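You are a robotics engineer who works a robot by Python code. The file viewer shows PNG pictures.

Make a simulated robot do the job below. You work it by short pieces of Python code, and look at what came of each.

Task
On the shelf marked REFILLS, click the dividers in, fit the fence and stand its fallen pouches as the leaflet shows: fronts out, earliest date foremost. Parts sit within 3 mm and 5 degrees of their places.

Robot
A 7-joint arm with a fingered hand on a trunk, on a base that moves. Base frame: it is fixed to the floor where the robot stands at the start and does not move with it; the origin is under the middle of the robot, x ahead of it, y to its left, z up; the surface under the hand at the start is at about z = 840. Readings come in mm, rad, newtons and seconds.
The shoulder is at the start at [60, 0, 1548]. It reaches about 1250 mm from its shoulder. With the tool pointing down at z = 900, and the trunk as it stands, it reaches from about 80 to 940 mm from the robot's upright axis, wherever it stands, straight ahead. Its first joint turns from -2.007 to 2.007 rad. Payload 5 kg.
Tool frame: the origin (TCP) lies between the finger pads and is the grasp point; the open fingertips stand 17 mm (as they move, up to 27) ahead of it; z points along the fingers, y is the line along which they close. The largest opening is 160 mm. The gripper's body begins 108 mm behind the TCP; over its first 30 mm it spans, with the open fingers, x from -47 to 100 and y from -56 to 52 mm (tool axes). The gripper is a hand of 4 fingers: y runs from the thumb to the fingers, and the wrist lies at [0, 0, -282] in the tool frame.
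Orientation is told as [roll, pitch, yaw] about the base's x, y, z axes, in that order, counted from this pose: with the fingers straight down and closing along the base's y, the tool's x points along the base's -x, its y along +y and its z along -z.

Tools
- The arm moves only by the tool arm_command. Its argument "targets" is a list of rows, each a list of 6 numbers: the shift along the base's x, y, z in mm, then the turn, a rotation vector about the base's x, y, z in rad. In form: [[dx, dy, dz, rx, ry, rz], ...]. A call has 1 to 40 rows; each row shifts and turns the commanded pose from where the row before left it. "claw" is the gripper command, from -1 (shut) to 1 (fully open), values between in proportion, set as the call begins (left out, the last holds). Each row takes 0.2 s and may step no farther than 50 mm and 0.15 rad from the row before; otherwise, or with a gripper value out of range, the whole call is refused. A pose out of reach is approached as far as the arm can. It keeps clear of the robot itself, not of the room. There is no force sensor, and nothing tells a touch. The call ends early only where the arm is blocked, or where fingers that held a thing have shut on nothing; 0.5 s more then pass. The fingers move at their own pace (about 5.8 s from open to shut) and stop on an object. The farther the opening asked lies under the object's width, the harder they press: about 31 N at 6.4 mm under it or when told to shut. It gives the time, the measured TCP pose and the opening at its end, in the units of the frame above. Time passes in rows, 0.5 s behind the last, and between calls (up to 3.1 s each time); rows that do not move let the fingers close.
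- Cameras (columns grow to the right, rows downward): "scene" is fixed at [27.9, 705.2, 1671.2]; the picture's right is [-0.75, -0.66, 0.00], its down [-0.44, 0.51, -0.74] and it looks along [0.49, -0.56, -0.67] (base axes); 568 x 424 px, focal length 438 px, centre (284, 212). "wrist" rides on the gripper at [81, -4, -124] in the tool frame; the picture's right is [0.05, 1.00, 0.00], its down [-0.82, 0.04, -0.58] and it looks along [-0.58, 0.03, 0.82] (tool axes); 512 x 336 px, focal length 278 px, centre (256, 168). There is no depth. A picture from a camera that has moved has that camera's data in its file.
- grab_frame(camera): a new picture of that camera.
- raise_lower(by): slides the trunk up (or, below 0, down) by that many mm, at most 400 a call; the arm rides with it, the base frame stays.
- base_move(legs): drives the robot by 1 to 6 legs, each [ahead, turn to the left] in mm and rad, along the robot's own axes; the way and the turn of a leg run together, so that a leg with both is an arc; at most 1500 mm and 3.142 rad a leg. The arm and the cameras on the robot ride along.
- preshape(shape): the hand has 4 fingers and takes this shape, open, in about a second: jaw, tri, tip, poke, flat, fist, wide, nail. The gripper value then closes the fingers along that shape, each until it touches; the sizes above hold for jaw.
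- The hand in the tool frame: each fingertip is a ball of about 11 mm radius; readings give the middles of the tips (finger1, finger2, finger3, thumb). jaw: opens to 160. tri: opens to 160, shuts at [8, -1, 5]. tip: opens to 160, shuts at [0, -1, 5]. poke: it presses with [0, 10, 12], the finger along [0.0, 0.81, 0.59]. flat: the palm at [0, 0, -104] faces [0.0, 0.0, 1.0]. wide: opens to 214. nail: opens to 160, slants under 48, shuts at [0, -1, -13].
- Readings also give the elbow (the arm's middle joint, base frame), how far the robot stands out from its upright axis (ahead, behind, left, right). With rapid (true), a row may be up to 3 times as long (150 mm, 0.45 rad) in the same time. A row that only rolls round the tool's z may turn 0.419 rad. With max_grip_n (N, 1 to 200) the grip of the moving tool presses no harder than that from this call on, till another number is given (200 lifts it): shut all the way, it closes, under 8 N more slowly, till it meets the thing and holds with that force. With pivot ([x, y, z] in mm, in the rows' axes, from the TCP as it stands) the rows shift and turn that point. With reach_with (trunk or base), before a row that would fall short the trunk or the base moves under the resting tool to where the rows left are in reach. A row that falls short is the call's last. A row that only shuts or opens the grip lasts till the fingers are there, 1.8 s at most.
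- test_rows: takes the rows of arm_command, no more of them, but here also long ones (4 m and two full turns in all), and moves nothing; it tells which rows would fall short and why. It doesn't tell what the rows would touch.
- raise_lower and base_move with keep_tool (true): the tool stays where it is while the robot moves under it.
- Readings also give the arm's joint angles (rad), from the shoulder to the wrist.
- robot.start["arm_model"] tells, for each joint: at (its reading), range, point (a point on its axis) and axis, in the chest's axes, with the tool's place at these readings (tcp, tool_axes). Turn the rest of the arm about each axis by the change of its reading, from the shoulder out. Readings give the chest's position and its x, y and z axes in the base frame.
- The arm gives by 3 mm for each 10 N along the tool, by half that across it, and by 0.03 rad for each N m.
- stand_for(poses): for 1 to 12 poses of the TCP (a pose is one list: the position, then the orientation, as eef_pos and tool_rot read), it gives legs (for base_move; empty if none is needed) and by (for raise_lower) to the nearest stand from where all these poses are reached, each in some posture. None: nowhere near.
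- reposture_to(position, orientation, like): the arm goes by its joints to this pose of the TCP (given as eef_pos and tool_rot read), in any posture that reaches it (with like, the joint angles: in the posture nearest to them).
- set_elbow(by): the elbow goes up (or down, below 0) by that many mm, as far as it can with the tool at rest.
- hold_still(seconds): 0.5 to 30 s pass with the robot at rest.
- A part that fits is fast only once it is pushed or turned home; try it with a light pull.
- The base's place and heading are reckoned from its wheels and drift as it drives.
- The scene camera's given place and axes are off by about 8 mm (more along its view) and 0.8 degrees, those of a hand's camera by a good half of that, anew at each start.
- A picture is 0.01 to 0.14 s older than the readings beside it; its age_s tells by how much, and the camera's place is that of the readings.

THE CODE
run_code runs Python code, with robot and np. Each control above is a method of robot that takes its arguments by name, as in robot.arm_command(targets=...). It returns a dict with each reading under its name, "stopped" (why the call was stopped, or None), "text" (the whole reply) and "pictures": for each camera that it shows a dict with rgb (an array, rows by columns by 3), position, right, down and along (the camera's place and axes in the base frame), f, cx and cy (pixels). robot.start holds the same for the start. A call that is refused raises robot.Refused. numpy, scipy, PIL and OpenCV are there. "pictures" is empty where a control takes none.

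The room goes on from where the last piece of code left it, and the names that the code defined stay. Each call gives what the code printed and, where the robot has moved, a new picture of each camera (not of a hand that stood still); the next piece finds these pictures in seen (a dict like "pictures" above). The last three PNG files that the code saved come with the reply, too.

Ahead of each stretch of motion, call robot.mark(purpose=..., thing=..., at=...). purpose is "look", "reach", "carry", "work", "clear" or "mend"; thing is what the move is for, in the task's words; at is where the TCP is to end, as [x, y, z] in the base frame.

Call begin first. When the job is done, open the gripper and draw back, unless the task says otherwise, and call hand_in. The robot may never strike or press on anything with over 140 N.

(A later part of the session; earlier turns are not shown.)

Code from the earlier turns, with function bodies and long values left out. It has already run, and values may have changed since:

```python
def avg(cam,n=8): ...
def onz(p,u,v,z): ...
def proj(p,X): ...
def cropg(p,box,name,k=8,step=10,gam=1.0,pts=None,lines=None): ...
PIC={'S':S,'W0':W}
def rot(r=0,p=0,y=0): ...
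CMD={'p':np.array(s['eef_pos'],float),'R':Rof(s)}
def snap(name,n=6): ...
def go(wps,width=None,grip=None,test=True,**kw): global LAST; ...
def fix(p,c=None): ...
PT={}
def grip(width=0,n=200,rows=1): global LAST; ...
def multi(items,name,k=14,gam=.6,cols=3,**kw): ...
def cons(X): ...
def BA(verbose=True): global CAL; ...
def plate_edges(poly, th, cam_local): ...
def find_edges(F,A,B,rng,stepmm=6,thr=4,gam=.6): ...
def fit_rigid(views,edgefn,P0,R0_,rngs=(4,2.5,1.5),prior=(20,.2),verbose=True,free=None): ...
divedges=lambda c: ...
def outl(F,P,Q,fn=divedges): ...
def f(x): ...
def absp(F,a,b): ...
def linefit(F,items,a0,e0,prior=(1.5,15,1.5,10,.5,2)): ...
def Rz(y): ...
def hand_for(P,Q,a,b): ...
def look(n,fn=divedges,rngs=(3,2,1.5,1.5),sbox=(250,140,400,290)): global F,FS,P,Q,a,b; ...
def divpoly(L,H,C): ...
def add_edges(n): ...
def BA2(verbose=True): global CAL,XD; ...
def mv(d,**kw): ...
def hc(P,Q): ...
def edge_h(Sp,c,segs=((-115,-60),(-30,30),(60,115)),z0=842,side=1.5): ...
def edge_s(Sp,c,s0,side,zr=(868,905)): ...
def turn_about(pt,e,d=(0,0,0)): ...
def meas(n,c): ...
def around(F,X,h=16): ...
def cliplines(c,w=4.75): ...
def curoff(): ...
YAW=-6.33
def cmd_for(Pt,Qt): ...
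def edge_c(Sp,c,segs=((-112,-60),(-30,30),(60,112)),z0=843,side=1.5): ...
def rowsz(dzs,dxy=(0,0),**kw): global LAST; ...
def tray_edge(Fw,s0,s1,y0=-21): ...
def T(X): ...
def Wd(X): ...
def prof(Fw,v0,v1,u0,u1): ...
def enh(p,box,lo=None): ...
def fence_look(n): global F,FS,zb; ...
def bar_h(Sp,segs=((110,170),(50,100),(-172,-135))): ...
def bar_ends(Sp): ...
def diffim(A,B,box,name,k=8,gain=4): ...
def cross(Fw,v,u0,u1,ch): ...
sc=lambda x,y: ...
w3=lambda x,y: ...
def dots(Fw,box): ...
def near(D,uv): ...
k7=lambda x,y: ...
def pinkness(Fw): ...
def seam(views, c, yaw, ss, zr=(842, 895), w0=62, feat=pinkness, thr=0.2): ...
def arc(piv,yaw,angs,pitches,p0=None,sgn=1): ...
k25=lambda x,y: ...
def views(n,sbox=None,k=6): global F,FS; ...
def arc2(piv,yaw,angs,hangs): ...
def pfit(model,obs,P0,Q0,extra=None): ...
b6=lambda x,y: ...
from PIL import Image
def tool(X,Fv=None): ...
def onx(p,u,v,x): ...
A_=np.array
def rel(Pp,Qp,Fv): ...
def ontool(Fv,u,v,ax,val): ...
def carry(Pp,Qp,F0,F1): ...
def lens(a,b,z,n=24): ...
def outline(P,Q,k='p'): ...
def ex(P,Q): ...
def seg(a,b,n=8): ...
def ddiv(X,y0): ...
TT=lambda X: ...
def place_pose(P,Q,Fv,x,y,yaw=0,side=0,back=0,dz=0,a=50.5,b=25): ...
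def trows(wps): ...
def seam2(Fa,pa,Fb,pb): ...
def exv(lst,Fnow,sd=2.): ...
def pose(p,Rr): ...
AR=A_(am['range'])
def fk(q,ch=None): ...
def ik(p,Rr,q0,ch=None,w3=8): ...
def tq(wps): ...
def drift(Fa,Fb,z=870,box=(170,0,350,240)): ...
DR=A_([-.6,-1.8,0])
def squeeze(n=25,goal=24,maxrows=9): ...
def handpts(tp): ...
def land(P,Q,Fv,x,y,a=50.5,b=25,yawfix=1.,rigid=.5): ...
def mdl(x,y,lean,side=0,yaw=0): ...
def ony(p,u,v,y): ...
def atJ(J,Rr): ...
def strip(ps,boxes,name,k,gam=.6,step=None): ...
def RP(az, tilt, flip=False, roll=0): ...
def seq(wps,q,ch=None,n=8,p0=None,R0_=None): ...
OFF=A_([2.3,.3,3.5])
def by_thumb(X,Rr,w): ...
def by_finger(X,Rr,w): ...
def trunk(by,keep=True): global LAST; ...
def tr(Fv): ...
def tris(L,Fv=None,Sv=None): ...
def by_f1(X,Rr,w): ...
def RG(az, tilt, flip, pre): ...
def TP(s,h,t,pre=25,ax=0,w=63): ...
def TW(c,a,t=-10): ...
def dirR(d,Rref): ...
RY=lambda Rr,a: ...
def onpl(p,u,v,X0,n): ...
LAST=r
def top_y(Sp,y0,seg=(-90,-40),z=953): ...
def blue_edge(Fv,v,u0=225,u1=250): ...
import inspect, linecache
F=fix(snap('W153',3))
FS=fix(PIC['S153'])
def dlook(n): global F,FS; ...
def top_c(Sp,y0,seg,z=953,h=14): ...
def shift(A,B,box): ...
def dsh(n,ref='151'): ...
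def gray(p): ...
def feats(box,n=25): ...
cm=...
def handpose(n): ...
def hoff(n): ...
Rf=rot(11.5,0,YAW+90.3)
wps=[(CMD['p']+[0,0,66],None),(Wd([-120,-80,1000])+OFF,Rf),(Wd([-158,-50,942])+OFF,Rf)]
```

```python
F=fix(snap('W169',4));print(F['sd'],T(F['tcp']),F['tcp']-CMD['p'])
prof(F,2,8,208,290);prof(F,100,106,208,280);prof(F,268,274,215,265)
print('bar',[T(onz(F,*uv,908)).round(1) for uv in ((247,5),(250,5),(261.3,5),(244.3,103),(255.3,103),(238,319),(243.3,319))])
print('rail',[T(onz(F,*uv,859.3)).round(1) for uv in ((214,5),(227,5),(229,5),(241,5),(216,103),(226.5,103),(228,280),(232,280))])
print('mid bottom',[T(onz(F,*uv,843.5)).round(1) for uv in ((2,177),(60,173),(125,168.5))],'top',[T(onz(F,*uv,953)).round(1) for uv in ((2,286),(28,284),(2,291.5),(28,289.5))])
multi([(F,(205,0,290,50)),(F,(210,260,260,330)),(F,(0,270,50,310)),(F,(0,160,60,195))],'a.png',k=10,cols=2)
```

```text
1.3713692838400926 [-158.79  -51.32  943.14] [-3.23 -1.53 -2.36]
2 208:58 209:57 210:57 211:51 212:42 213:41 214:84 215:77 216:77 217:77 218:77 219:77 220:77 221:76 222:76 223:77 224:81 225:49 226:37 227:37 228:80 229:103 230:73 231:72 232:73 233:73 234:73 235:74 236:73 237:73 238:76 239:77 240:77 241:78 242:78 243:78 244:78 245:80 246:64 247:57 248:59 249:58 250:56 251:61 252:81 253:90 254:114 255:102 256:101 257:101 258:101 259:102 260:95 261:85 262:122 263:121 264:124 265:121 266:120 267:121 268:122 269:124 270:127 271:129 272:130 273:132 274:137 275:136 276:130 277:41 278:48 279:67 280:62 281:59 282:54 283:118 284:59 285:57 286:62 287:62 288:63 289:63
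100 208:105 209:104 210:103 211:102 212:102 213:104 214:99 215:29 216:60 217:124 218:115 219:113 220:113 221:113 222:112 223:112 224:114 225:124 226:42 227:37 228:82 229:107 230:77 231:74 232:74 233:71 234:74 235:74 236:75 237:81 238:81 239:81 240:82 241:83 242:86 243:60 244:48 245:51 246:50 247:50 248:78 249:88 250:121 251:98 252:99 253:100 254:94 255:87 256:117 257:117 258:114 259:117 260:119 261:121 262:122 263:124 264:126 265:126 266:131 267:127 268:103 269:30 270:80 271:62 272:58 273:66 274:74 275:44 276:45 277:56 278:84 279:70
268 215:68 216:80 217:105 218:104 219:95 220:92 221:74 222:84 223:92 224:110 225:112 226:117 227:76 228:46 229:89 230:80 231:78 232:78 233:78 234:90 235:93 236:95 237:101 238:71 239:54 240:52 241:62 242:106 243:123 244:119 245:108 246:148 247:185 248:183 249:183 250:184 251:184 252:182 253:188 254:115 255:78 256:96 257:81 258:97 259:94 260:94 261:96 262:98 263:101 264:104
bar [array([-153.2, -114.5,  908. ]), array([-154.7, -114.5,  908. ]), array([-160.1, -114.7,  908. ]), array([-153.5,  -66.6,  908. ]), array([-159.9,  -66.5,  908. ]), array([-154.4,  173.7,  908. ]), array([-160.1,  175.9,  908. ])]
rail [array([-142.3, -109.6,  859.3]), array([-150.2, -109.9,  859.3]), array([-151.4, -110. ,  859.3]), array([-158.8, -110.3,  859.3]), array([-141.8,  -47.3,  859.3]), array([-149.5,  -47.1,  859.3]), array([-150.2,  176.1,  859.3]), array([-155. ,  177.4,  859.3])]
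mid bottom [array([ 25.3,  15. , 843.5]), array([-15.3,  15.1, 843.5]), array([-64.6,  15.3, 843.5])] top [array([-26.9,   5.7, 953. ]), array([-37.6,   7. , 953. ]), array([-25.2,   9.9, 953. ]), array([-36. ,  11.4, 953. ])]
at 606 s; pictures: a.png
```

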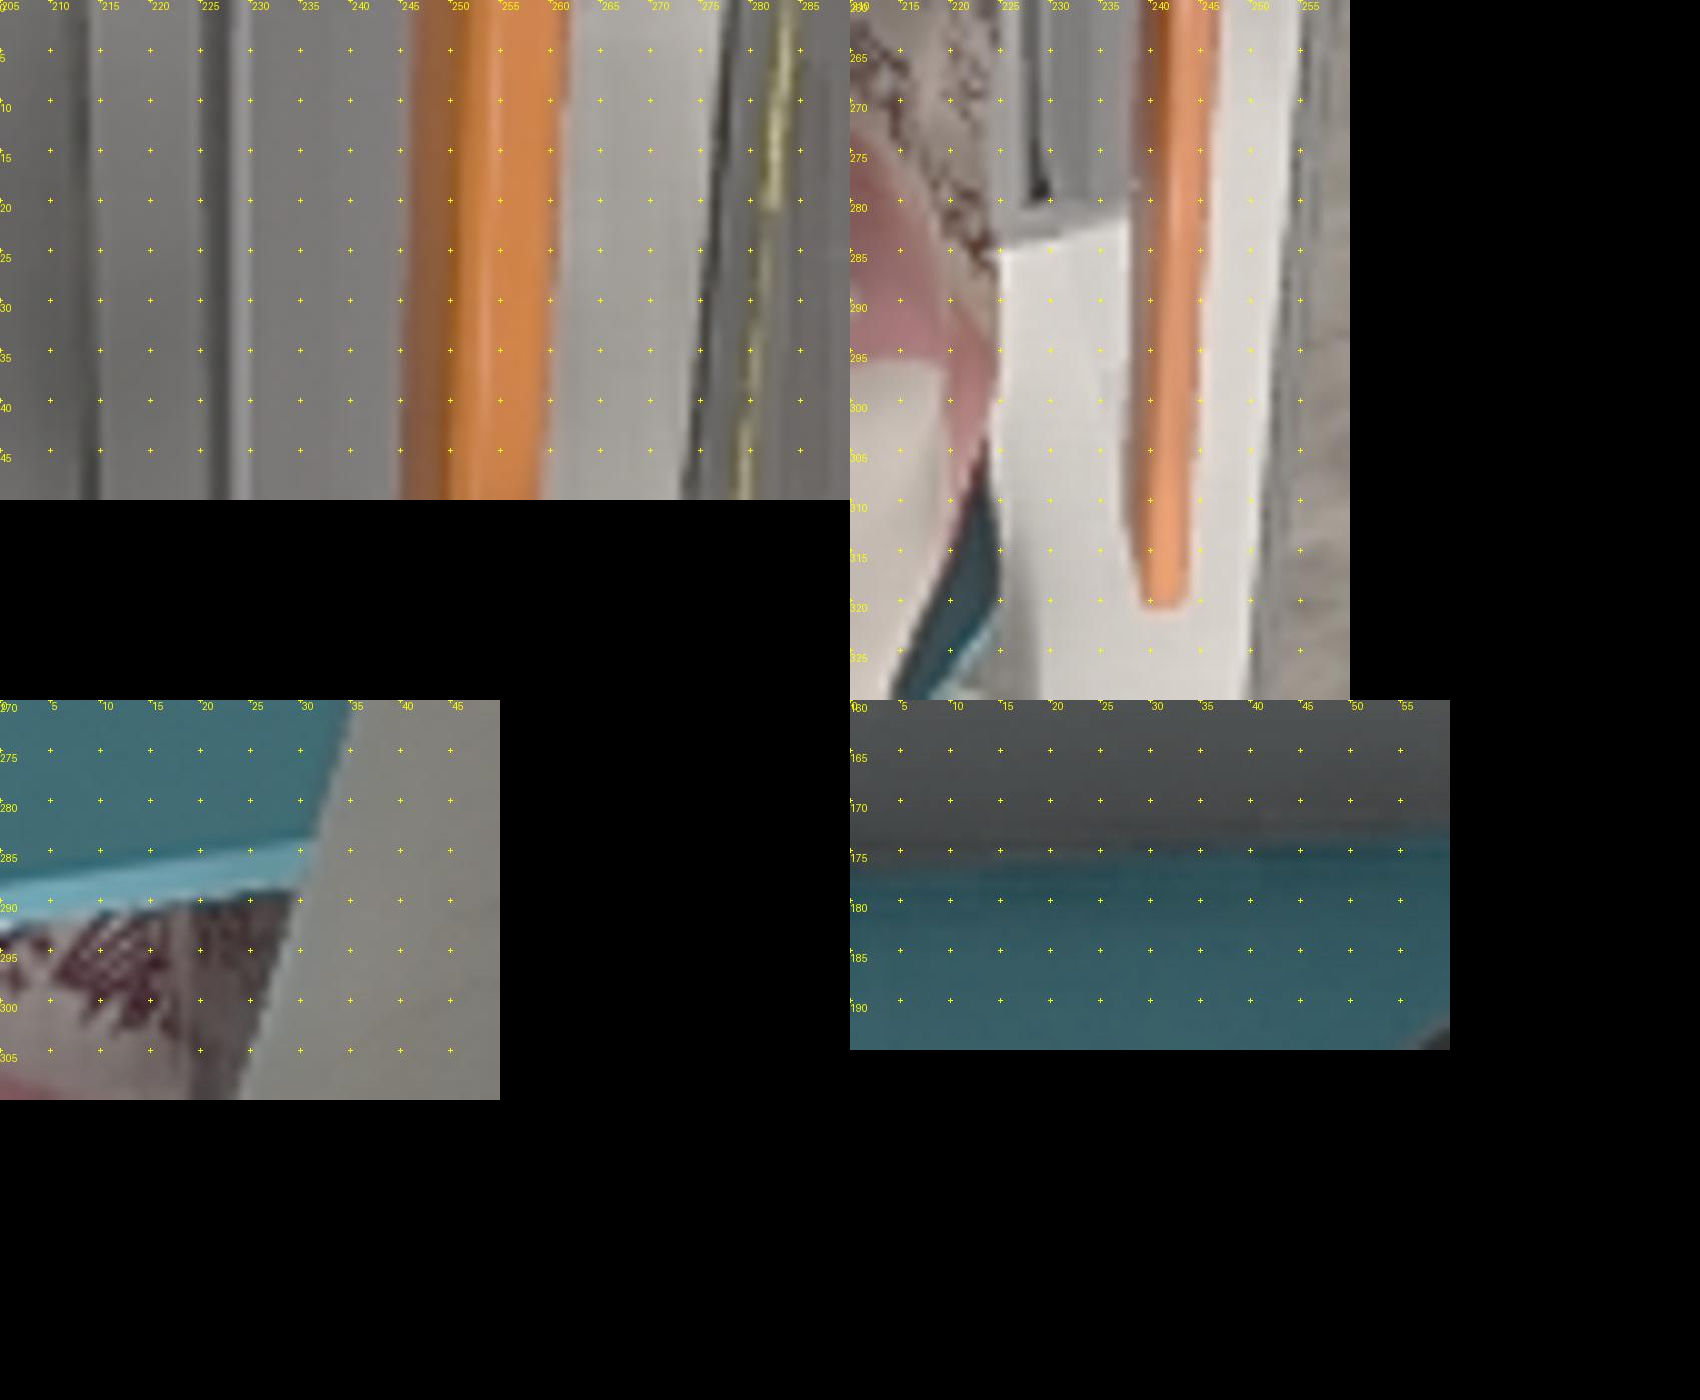

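```python
def orange_span(Fw,v):
    im=Fw['rgb'].astype(float)[v-2:v+3].mean(0);g=im[:,0]-im[:,2];g[:215]=0;idx=np.where(g>.4*g.max())[0];return idx[0],idx[-1]+1
for n in ('36','37','38','40','169'):
    Fw=fix(PIC['W'+n]);u0,u1=orange_span(Fw,5);e=cross(Fw,5,u1-4,u1+4,'o')
    l=Fw['rgb'].astype(float)[3:8].mean((0,2));us=215+l[215:u0-3].argmin()
    print(n,'tcp',T(Fw['tcp']),'bar',u0,u1,'front edge x',T(onz(Fw,e,5.5,908.5))[0].round(2),'dark line',us,T(onz(Fw,us+.5,5.5,858))[0].round(2),bar_h(PIC['S'+('168' if n=='169' else n)]))
print([bar_h(PIC['S'+n]) for n in ('41','42','43')])
for y in (140,75,-150):
    a=proj(FS,Wd([-153,y,905]));ey=proj(FS,Wd([-153,y+1,905]))-a;n_=np.array([-ey[1],ey[0]]);print('apparent dz per dx',(proj(FS,Wd([-152,y,905]))-a)@n_/((proj(FS,Wd([-153,y,906]))-a)@n_))
multi([(fix(PIC['W'+n]),(205,0,335,50)) for n in('36','38','40','169')],'a.png',k=7,cols=2)
```

```text
36 tcp [-152.79   -9.98  889.42] bar 287 311 front edge x -156.5 dark line 258 -151.19 [907.01, 906.34, 906.8]
37 tcp [-151.39  -10.33  891.02] bar 286 310 front edge x -155.51 dark line 256 -149.29 [906.78, 906.26, 907.14]
38 tcp [-152.48   -8.45  886.14] bar 295 322 front edge x -158.49 dark line 237 -140.71 [902.48, 902.18, 901.76]
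40 tcp [-147.6    -9.    887.78] bar 300 328 front edge x -154.89 dark line 259 -148.85 [906.81, 905.72, 906.21]
169 tcp [-158.79  -51.32  943.14] bar 247 262 front edge x -160.21 dark line 226 -150.03 [900.9, 899.15, nan]
[[907.56, 906.33, 906.81], [907.99, 906.88, 907.29], [907.88, 907.26, 907.01]]
apparent dz per dx 1.9363642691189011
apparent dz per dx 1.936433389216265
apparent dz per dx 1.9366433406826145
at 606 s; pictures: a.png
```

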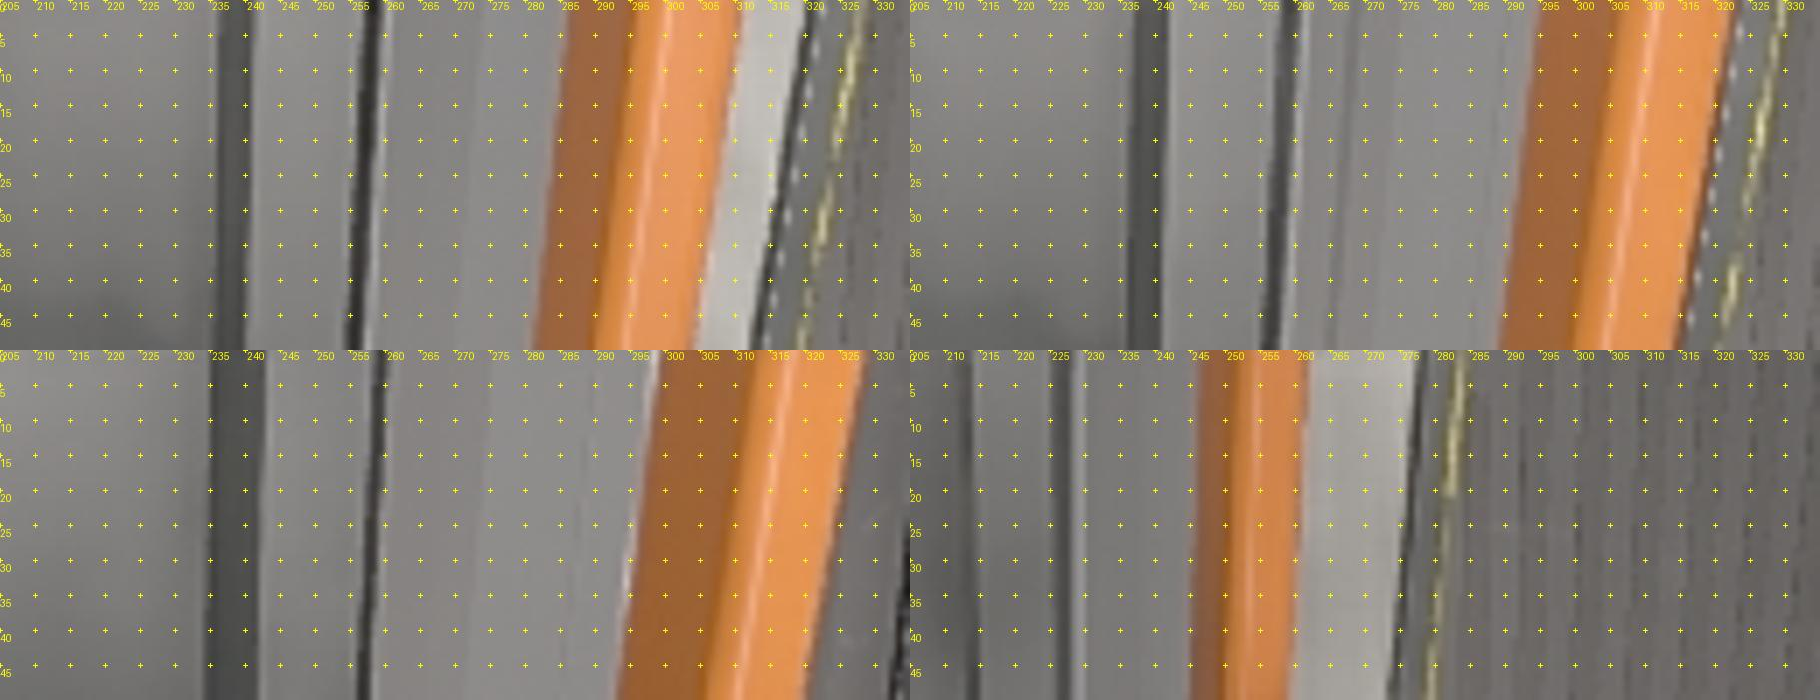

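```python
e_=Rz(YAW).apply
c0=CMD['p'].copy()
r=go([(c0+e_([3,0,-18]),None),(c0+e_([3.5,0,-42]),None),(c0+e_([5.5,0,-50.5]),None)],v=13,blend=4)
r=grip(0)
def flook(n):
    global F,FS
    F=fix(snap('W'+n,3));PIC['S'+n]=avg('scene',4);FS=fix(PIC['S'+n]);cm[n]=CMD['p'].copy()
    u0,u1=orange_span(F,5);e=cross(F,5,u1-4,u1+4,'o');l=F['rgb'].astype(float)[3:8].mean((0,2));us=248+l[248:u0-3].argmin() if u0>270 else 226
    print(n,'tcp',T(F['tcp']),'off',Rz(-YAW).apply(F['tcp']-CMD['p']),Rz(-YAW).apply(A_(LAST['eef_pos'])-CMD['p']),'bar-line',(T(onz(F,e,5.5,908.5))[0]-T(onz(F,us+.5,5.5,858))[0]).round(2),bar_h(PIC['S'+n],((110,170),(50,100))))
flook('170')
```

```text
t 607.3 pos [337.0, -122.0, 893.1] rpy [11.69 -0.23 84.05] w 20.5 stop None
   cmd [ 340.65 -119.9   895.  ] [11.5  -0.   83.97] q [0.663, 1.541, 0.314, 1.895, 1.34, -0.422, 1.346] elbow [382.3, -296.4, 1599.9] chest [-80.8, -0.2, 1626.9]
t 608.6 pos [337.3, -122.1, 892.6] rpy [11.57 -0.23 84.05] w 0.1 stop None
   cmd [ 340.65 -119.9   895.  ] [11.5  -0.   83.97] q [0.663, 1.543, 0.314, 1.895, 1.337, -0.422, 1.349] elbow [384.4, -296.7, 1599.1] chest [-80.6, -0.3, 1626.8]
[[29.5, 7.7, 5.5], [0.5, 8.8, 6.2], [-29.7, 8.0, 6.1], [0.6, -12.3, 3.9]]
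170 tcp [-152.53  -50.32  892.96] off [-2.28 -0.87 -2.04] [-3.09 -2.56 -2.4 ] bar-line -6.01 [908.64, 907.21]
at 609 s; pictures: scene, wrist
```

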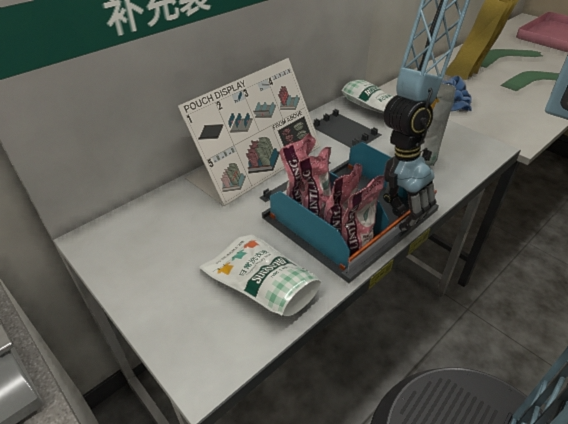

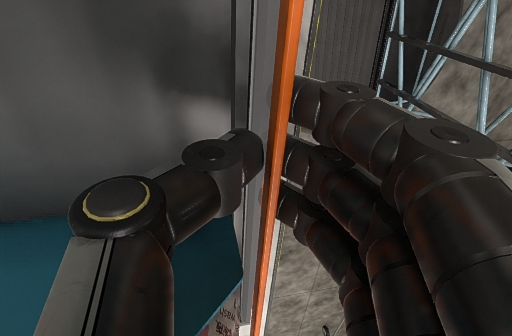

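```python
p1=CMD['p']+e_([.4,0,13])
r=go([(p1,None),(np.r_[p1[:2],879.5],None)],v=4.5,blend=0)
flook('171');print(r['fingertips'])
fb={'barL':(346,232,385,266)}
for a,b in (('43','171'),('170','171'),('168','171')): print(a,b,shift(PIC['S'+a],PIC['S'+b],fb['barL']))
```

```text
t 611.0 pos [338.0, -123.4, 888.2] rpy [11.57 -0.11 84.05] w 0.5 stop None
   cmd [ 341.05 -119.94  879.5 ] [11.5  -0.   83.97] q [0.66, 1.55, 0.311, 1.881, 1.344, -0.419, 1.339] elbow [381.0, -293.5, 1596.1] chest [-81.4, 0.1, 1627.8]
171 tcp [-151.78  -52.28  887.96] off [-1.93 -2.83  8.46] [-2.65 -3.77  8.7 ] bar-line -5.95 [907.6, 906.02]
[[30.9, 10.0, 6.1], [0.7, 10.0, 5.5], [-30.5, 8.7, 5.4], [-0.3, -10.3, 2.0]]
43 171 [-14.76  12.24   0.75]
170 171 [0.09 0.11 0.99]
168 171 [-0.19 -0.58  0.9 ]
at 611 s; pictures: scene, wrist
```

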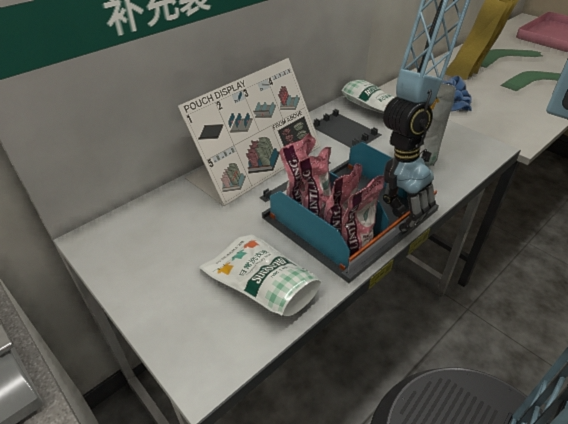

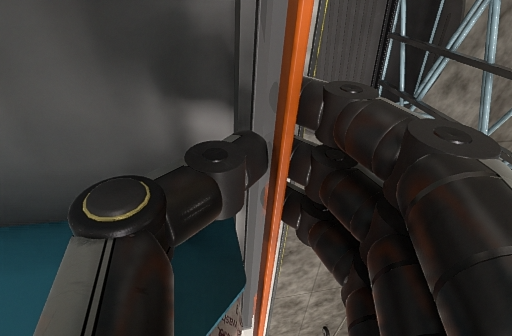

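```python
dxy=e_([1.0,-.6,0])[:2]
r=rowsz([3.5,4.5,3.0,1.4,.6],tuple(float(x) for x in dxy))
flook('172');print(r['fingertips'])
print(shift(PIC['S171'],PIC['S172'],fb['barL']))
wf={'rail':(226,0,264,60),'mid':(5,205,65,240),'bar':(280,0,320,50),'thumb':(190,140,250,190),'fing':(325,75,385,110),'far':(380,0,500,70),'midtop':(200,265,250,330)}
for a,b in (('170','171'),('171','172')): print(a,b,{k:shift(PIC['W'+a],PIC['W'+b],v) for k,v in wf.items()},shift(PIC['S'+a],PIC['S'+b],(396,150,434,200)))
```

```text
t 612.4 pos [339.6, -122.6, 889.3] rpy [11.69 -0.11 83.94] w 0.2 stop None
   cmd [ 341.98 -120.65  892.5 ] [11.5  -0.   83.97] q [0.658, 1.546, 0.311, 1.887, 1.346, -0.419, 1.342] elbow [382.9, -293.2, 1596.6] chest [-81.2, -0.6, 1627.2]
172 tcp [-151.13  -51.31  890.25] off [-2.28 -1.26 -2.25] [-2.15 -2.2  -3.2 ] bar-line -6.21 [909.19, 907.47]
[[29.4, 10.6, 6.9], [0.7, 10.0, 5.5], [-29.7, 10.1, 5.4], [-0.3, -10.3, 2.0]]
[-0.1  -0.17  0.99]
170 171 {'rail': None, 'mid': array([7.48, 4.27, 0.79]), 'bar': None, 'thumb': array([3.07, 1.87, 0.93]), 'fing': array([1.66, 0.23, 0.92]), 'far': array([1.82, 1.62, 0.97]), 'midtop': array([3.05, 7.74, 0.97])} [-0.52  1.18  0.99]
171 172 {'rail': array([ 0.41, -7.29,  0.92]), 'mid': array([-5.49, -1.8 ,  0.96]), 'bar': array([-0.05, -2.14,  0.99]), 'thumb': array([-0.16, -0.19,  0.98]), 'fing': array([-0.41, -0.24,  0.96]), 'far': array([-0.49, -1.09,  0.99]), 'midtop': array([ 0.45, -3.37,  0.97])} [-0.46 -0.45  0.98]
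at 612 s; pictures: scene, wrist
```

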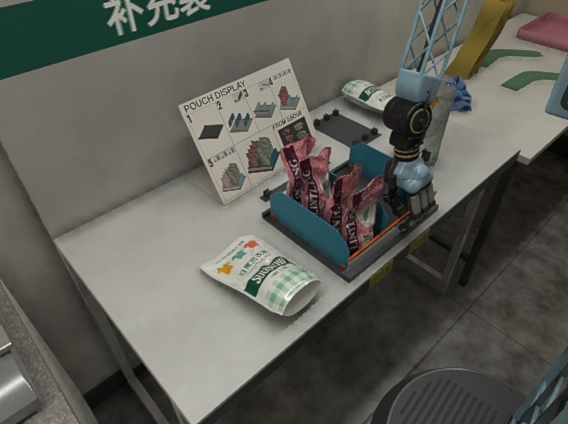

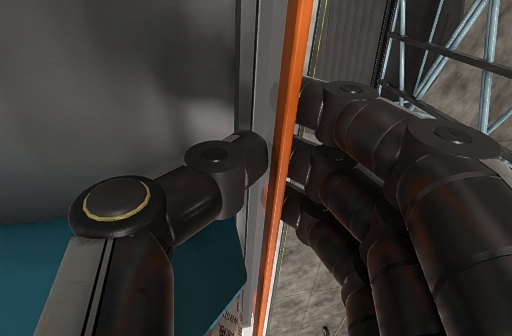

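```python
print([k for k in PIC][:20])
ims=[PIC[k]['rgb'] for k in ('W1','W2','W3','W4') if k in PIC]
Image.fromarray(np.vstack([np.hstack(ims[:2]),np.hstack((ims+ims)[2:4])]).astype(np.uint8)).resize((1536,1008),Image.LANCZOS).save('a.png')
cropg(fix(PIC['S14']),(175,55,320,205),'b.png',8,gam=1,step=1000)
```

```text
['S', 'W0', 'W1', 'W2', 'W3', 'W4', 'S4', 'W5', 'S5', 'W6', 'S6', 'W7', 'S7', 'W8', 'S8', 'W9', 'S9', 'W10', 'S10', 'W11']
at 612 s; pictures: a.png, b.png
```

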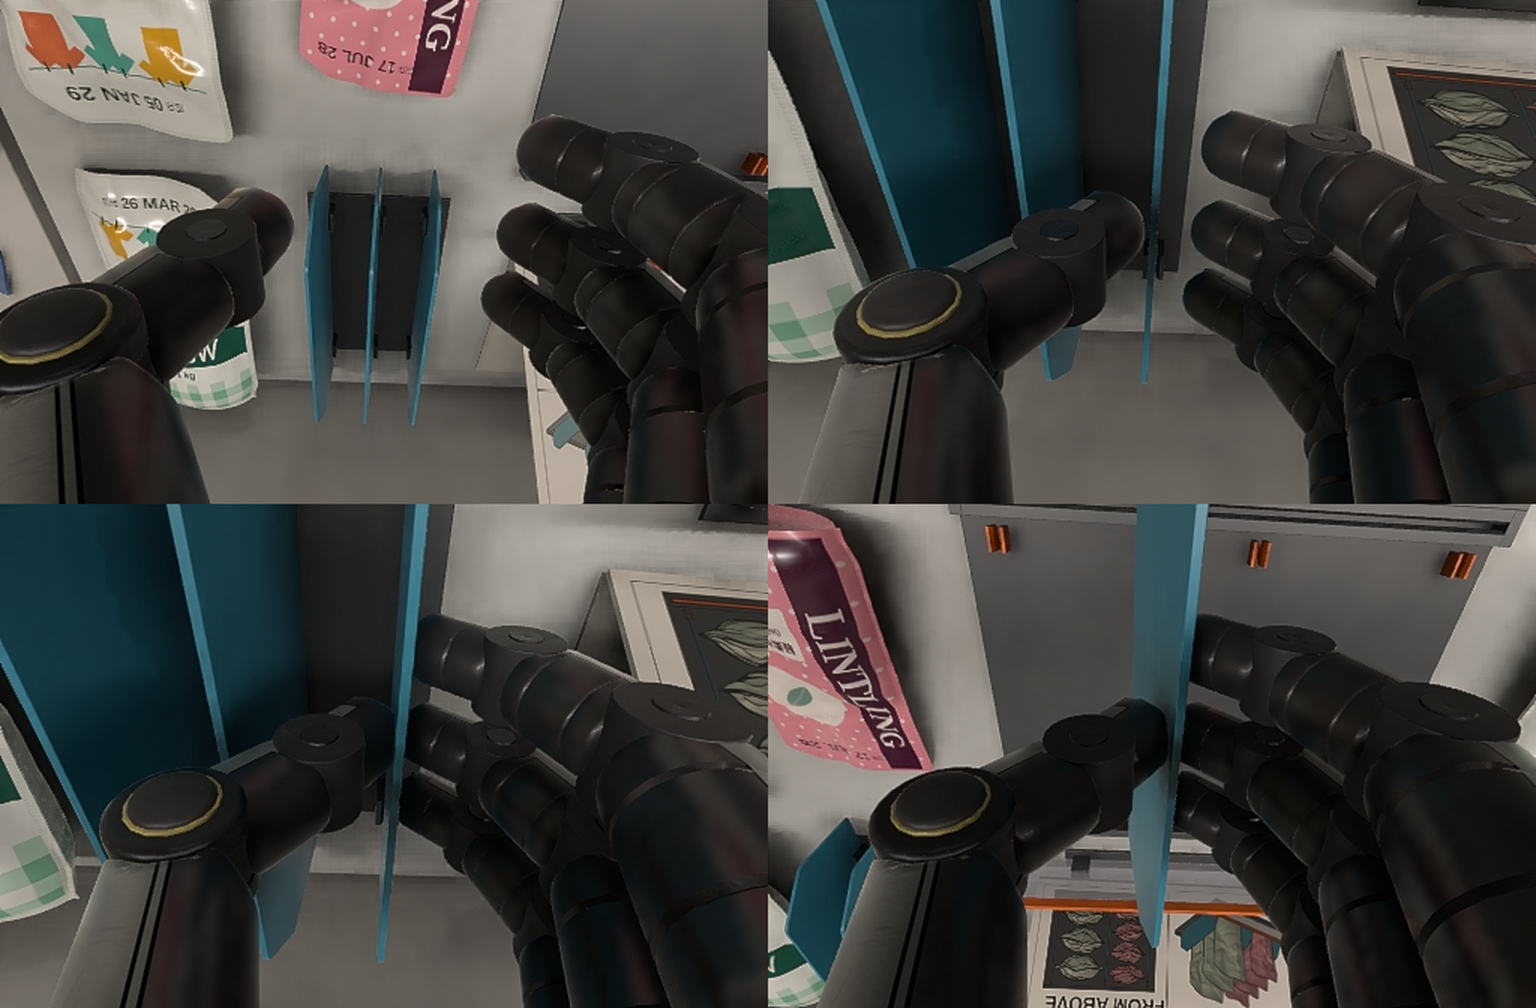

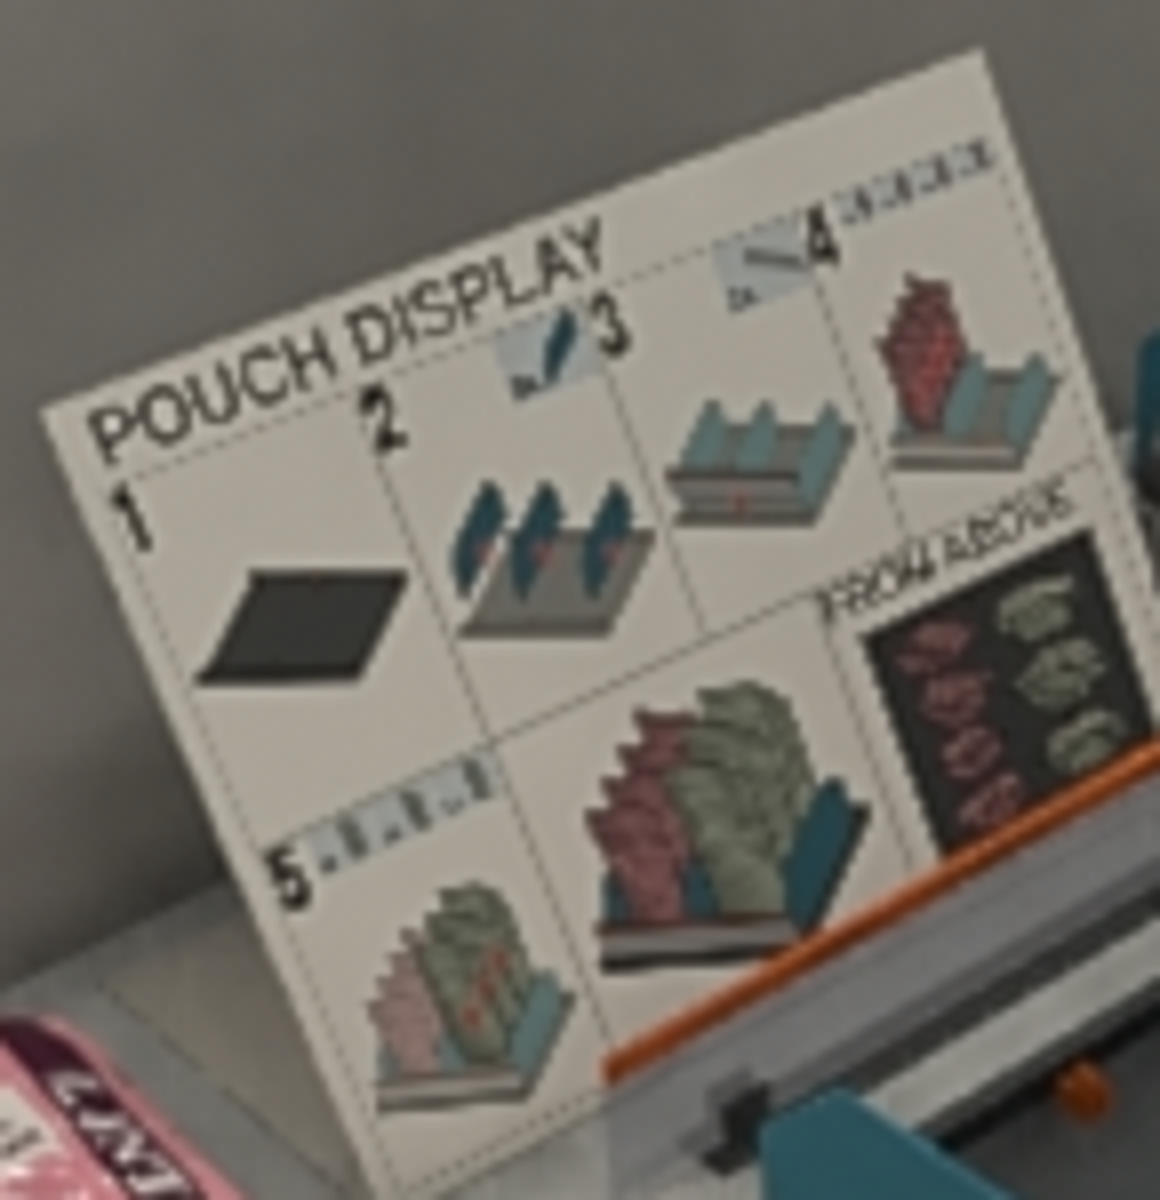

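```python
print(T(PT['slotL']),T(PT['slotR']),T(PT['railL']),T(PT['railR']))
for n in ('36','37','38','40','41','42','43','161','168','170','171','172'): print(n,bar_ends(PIC['S'+n]),bar_h(PIC['S'+n],((110,170),(50,100))))
def endshift(a,b,box=(343,250,362,268)):
    A=PIC['S'+a];B=PIC['S'+b]
    f=lambda p:{'rgb':np.repeat(np.clip(p['rgb'][...,0].astype(float)*1.0+p['rgb'][...,1]*.5-p['rgb'][...,2]*1.5,0,None)[...,None],3,2)}
    return shift(f(A),f(B),box),shift(A,B,box)
for a,b in (('36','37'),('36','38'),('36','40'),('40','41'),('41','42'),('170','171'),('171','172')): print(a,b,endshift(a,b))
X0=Wd([-153,180,905]);print([proj(FS,X0+e_(d))-proj(FS,X0) for d in np.eye(3)])
multi([(fix(PIC['S'+n]),(338,245,368,285)) for n in ('36','40','171','172')],'a.png',k=14,cols=4)
multi([(fix(PIC['W169']),(215,265,255,330)),(fix(PIC['W4']),(470,0,512,40)),(fix(PIC['W4']),(115,0,160,30))],'b.png',k=14,cols=3)
```

```text
[-153.11  182.11  859.25] [-153.14 -181.35  859.21] [-142.24  190.56  859.22] [-142.27 -191.88  859.2 ]
36 [180.7, -185.8, 179.4, -185.3] [907.01, 906.34]
37 [181.0, -187.7, 181.4, -187.2] [906.78, 906.26]
38 [179.6, -187.3, 178.0, -185.1] [902.48, 902.18]
40 [181.6, -185.9, 181.5, -185.4] [906.81, 905.72]
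41 [182.3, -184.2, 182.6, -184.4] [907.56, 906.33]
42 [181.7, -184.0, 182.3, -184.3] [907.99, 906.88]
43 [181.9, -182.7, 183.7, -183.4] [907.88, 907.26]
161 [179.3, -184.6, 176.2, -169.3] [901.04, 899.27]
168 [179.6, -163.7, 176.3, -187.4] [900.9, 899.15]
170 [182.2, -164.5, 184.0, -182.0] [908.64, 907.21]
171 [180.6, -160.8, 179.4, -181.5] [907.6, 906.02]
172 [181.9, -160.6, 185.1, -180.6] [909.19, 907.47]
36 37 (array([-0.04,  0.15,  1.  ]), array([0.09, 0.07, 0.97]))
36 38 (array([0.4 , 0.68, 0.99]), array([0.37, 0.87, 0.84]))
36 40 (array([-0.23,  0.25,  1.  ]), array([-0.2 ,  0.25,  0.91]))
40 41 (array([-0.19, -0.03,  1.  ]), array([-0.38,  0.09,  0.9 ]))
41 42 (array([-0.01, -0.16,  1.  ]), array([-0.03, -0.1 ,  0.97]))
170 171 (array([ 0.34, -0.05,  0.99]), array([ 0.42, -0.15,  0.91]))
171 172 (array([-0.34, -0.15,  1.  ]), array([-0.29, -0.33,  0.92]))
[array([-0.33, -0.24]), array([-0.28,  0.22]), array([ 0.04, -0.29])]
at 612 s; pictures: a.png, b.png
```

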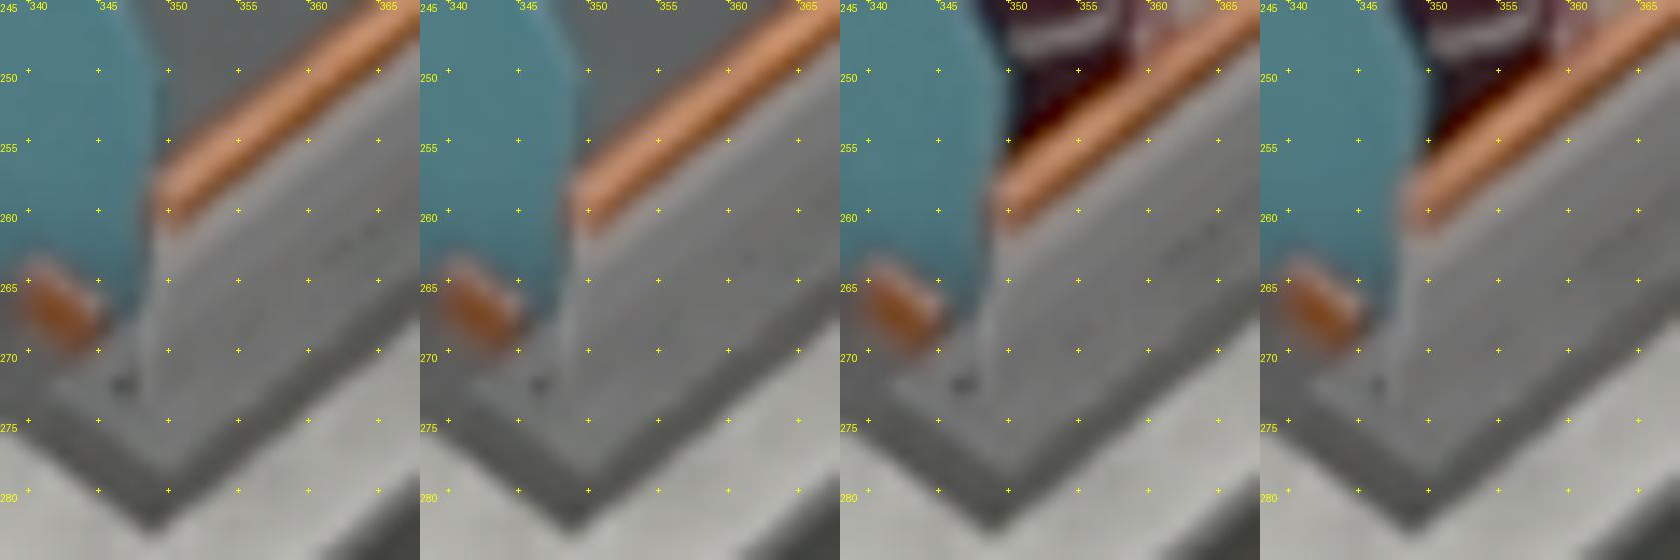

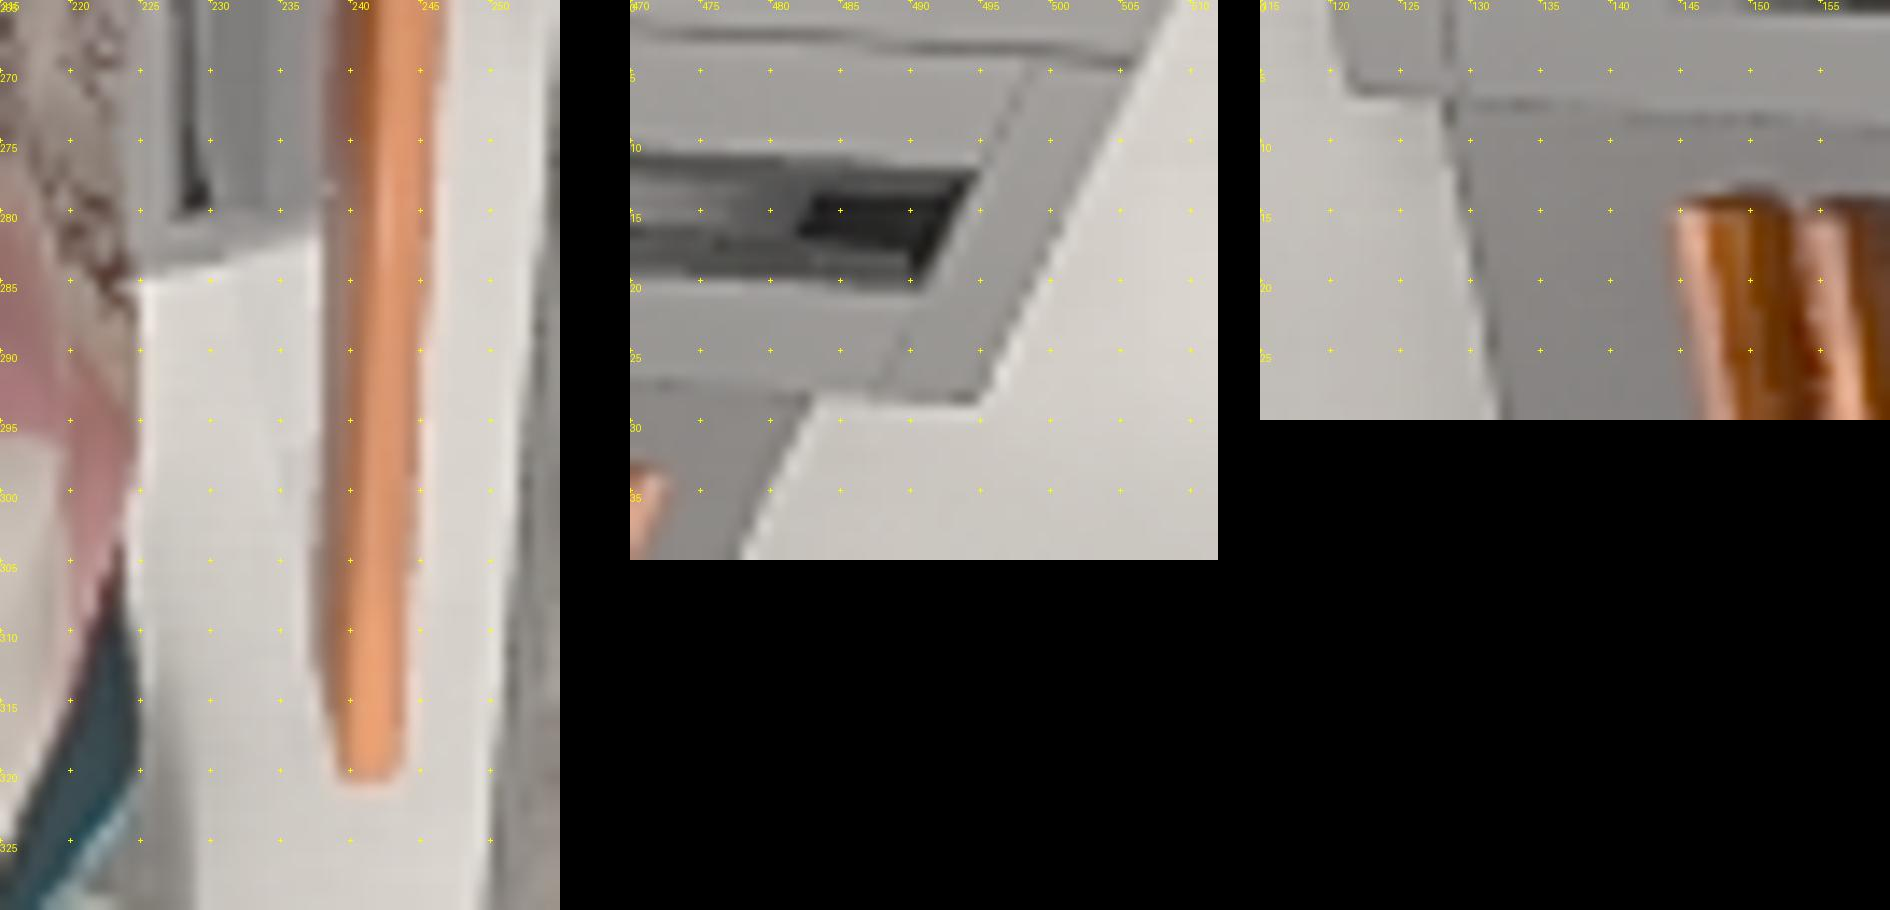

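```python
p1=CMD['p']+e_([-.1,.3,14])
r=go([(p1,None),(np.r_[p1[:2],874.5],None)],v=4.5,blend=0)
flook('173');print(r['fingertips']);print(endshift('171','173'))
```

```text
t 615.1 pos [339.9, -123.2, 885.0] rpy [11.75  0.   83.88] w 2.1 stop None
   cmd [ 341.91 -120.34  874.5 ] [11.5  -0.   83.97] q [0.651, 1.555, 0.307, 1.869, 1.368, -0.414, 1.323] elbow [384.7, -292.9, 1592.5] chest [-81.9, -0.3, 1628.7]
173 tcp [-149.79  -52.56  884.32] off [-0.85 -2.81  9.82] [-1.68 -3.07 10.5 ] bar-line -7.03 [906.03, 904.67]
[[29.6, 11.4, 6.8], [0.1, 12.1, 7.0], [-29.5, 10.6, 6.9], [0.0, -6.9, -0.4]]
(array([-0.04,  0.5 ,  1.  ]), array([0.09, 0.3 , 0.94]))
at 615 s; pictures: scene, wrist
```

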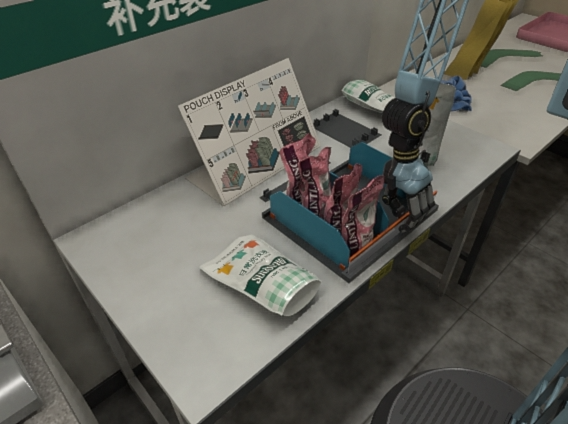

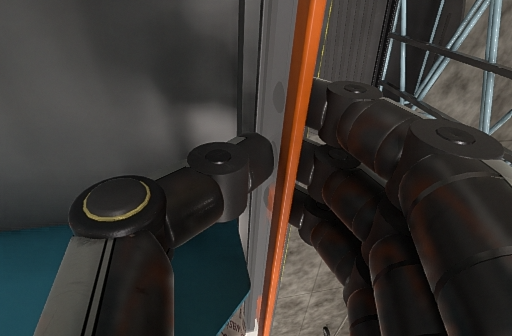

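```python
dxy=e_([1.1,-.7,0])[:2]
r=rowsz([4,5,3.2,1.4,.6],tuple(float(x) for x in dxy))
flook('174');print(endshift('173','174'))
robot.mark(purpose='clear',thing='fence',at=[340,-122,985])
r=grip(22)
flook('175');print(endshift('174','175'),endshift('171','175'))
```

```text
t 616.4 pos [338.5, -122.6, 886.5] rpy [11.69 -0.23 84.  ] w 0.8 stop None
   cmd [ 342.93 -121.16  888.7 ] [11.5  -0.   83.97] q [0.654, 1.552, 0.307, 1.878, 1.351, -0.414, 1.337] elbow [382.3, -290.6, 1593.9] chest [-80.5, -1.7, 1625.8]
174 tcp [-150.4   -52.28  886.33] off [-2.56 -1.83 -2.37] [-4.24 -1.92 -2.2 ] bar-line -9.26 [902.83, 901.56]
(array([0.48, 0.47, 0.99]), array([0.18, 0.57, 0.92]))
t 617.8 pos [339.7, -124.8, 885.8] rpy [11.57 -0.23 83.94] w 23.2 stop None
   cmd [ 342.93 -121.16  888.7 ] [11.5  -0.   83.97] q [0.654, 1.553, 0.307, 1.876, 1.349, -0.414, 1.339] elbow [384.5, -293.6, 1594.7] chest [-80.5, -1.6, 1625.9]
[[30.1, 22.2, 7.0], [0.1, 21.8, 5.8], [-29.2, 21.6, 6.2], [-0.7, -23.4, 3.8]]
175 tcp [-150.88  -53.25  885.88] off [-3.03 -2.8  -2.82] [-2.81 -3.98 -2.9 ] bar-line -9.96 [901.87, 900.2]
(array([0.02, 0.31, 1.  ]), array([0.17, 0.21, 0.97])) (array([0.51, 1.16, 1.  ]), array([0.3 , 1.35, 0.92]))
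at 618 s; pictures: scene, wrist
```

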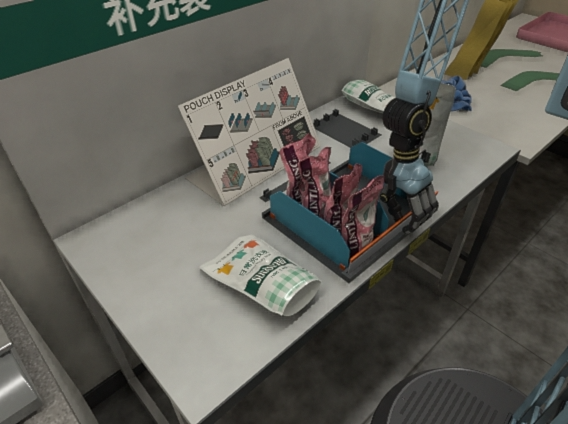

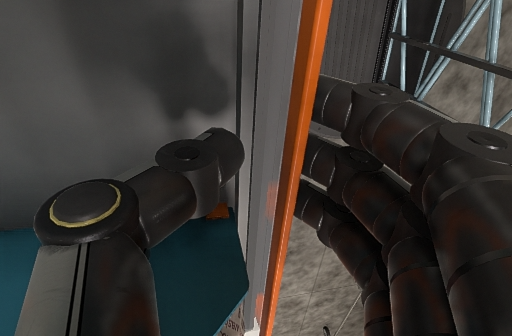

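```python
robot.mark(purpose='mend',thing='fence',at=[346,-124,906])
c0=CMD['p'].copy()
r=go([(c0+e_([0,0,17]),None),(c0+e_([2,0,20]),None),(c0+e_([6.2,0,20]),None)],v=4.5,blend=2)
flook('176')
```

```text
t 619.6 pos [345.1, -124.9, 907.3] rpy [11.69 -0.23 83.94] w 21.5 stop None
   cmd [ 349.09 -121.84  908.7 ] [11.5  -0.   83.97] q [0.653, 1.51, 0.312, 1.906, 1.391, -0.412, 1.311] elbow [385.3, -292.2, 1613.9] chest [-80.5, -1.6, 1626.0]
176 tcp [-143.71  -54.28  907.57] off [-2.07 -3.83 -1.13] [-3.63 -3.48 -1.4 ] bar-line -5.59 [909.3, 907.47]
at 620 s; pictures: scene, wrist
```

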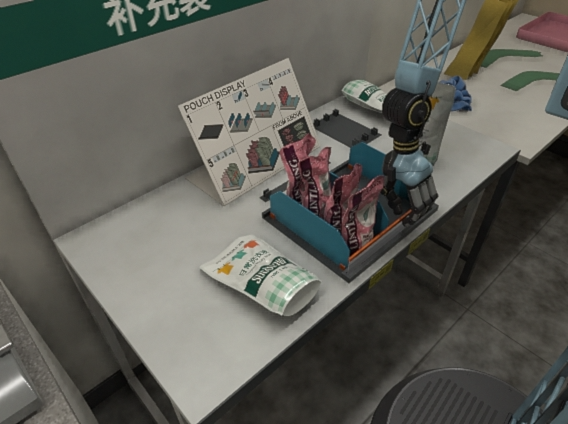

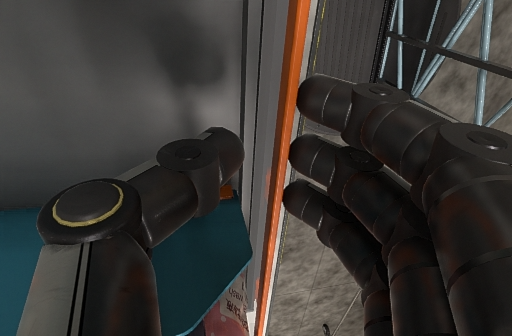

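```python
Rm=rot(8,0,YAW)
c0=CMD['p'].copy()
wps=[(c0+e_([-5,0,3]),None),(c0+e_([-6,0,50]),None),(Wd([-60,-85,1000])+OFF,rot(9,0,YAW+25)),(Wd([-5,-70,1005])+OFF,Rm)]
print(tq(wps),AR)
q=seq([(a,b if b is not None else CMD['R']) for a,b in wps],A_(LAST['joint angles']))
go(wps,v=30,w=.14,blend=15,test='only')
cropg(FS,(270,120,400,270),'b.png',8,gam=.75,step=10,lines=[[Wd([x,19.1,953]) for x in(-100,100)]])
```

```text
ok [[-1.95  1.95]
 [-0.31  2.71]
 [-2.57  2.57]
 [ 0.03  2.57]
 [-2.86  2.86]
 [-2.01  2.01]
 [-3.    3.  ]]
[ 344. -121.  912.] [ 0.64  1.5   0.31  1.92  1.37 -0.41  1.35] 0.0 elbow [ 389. -290. 1621.] wrist [ 400. -127. 1188.]
[ 343. -121.  959.] [ 0.63  1.4   0.31  2.01  1.4  -0.4   1.35] 0.0 elbow [ 389. -286. 1669.] wrist [ 399. -127. 1235.]
[ 429. -165. 1003.] [ 0.72  1.29  0.32  1.95  1.79 -0.22  1.99] 0.0 elbow [ 357. -316. 1723.] wrist [ 443. -207. 1282.]
[ 485. -156. 1008.] [ 0.65  1.28  0.31  1.88  1.85 -0.18  2.42] 0.0 elbow [ 377. -289. 1728.] wrist [ 481. -195. 1287.]
15 every row is in reach
fingertips at the last pose, as now bent (base frame): [[454.0, -133.0, 1002.0], [484.0, -137.0, 1003.0], [514.0, -140.0, 1003.0], [479.0, -181.0, 999.0]]
at 620 s; pictures: scene, wrist, b.png
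```

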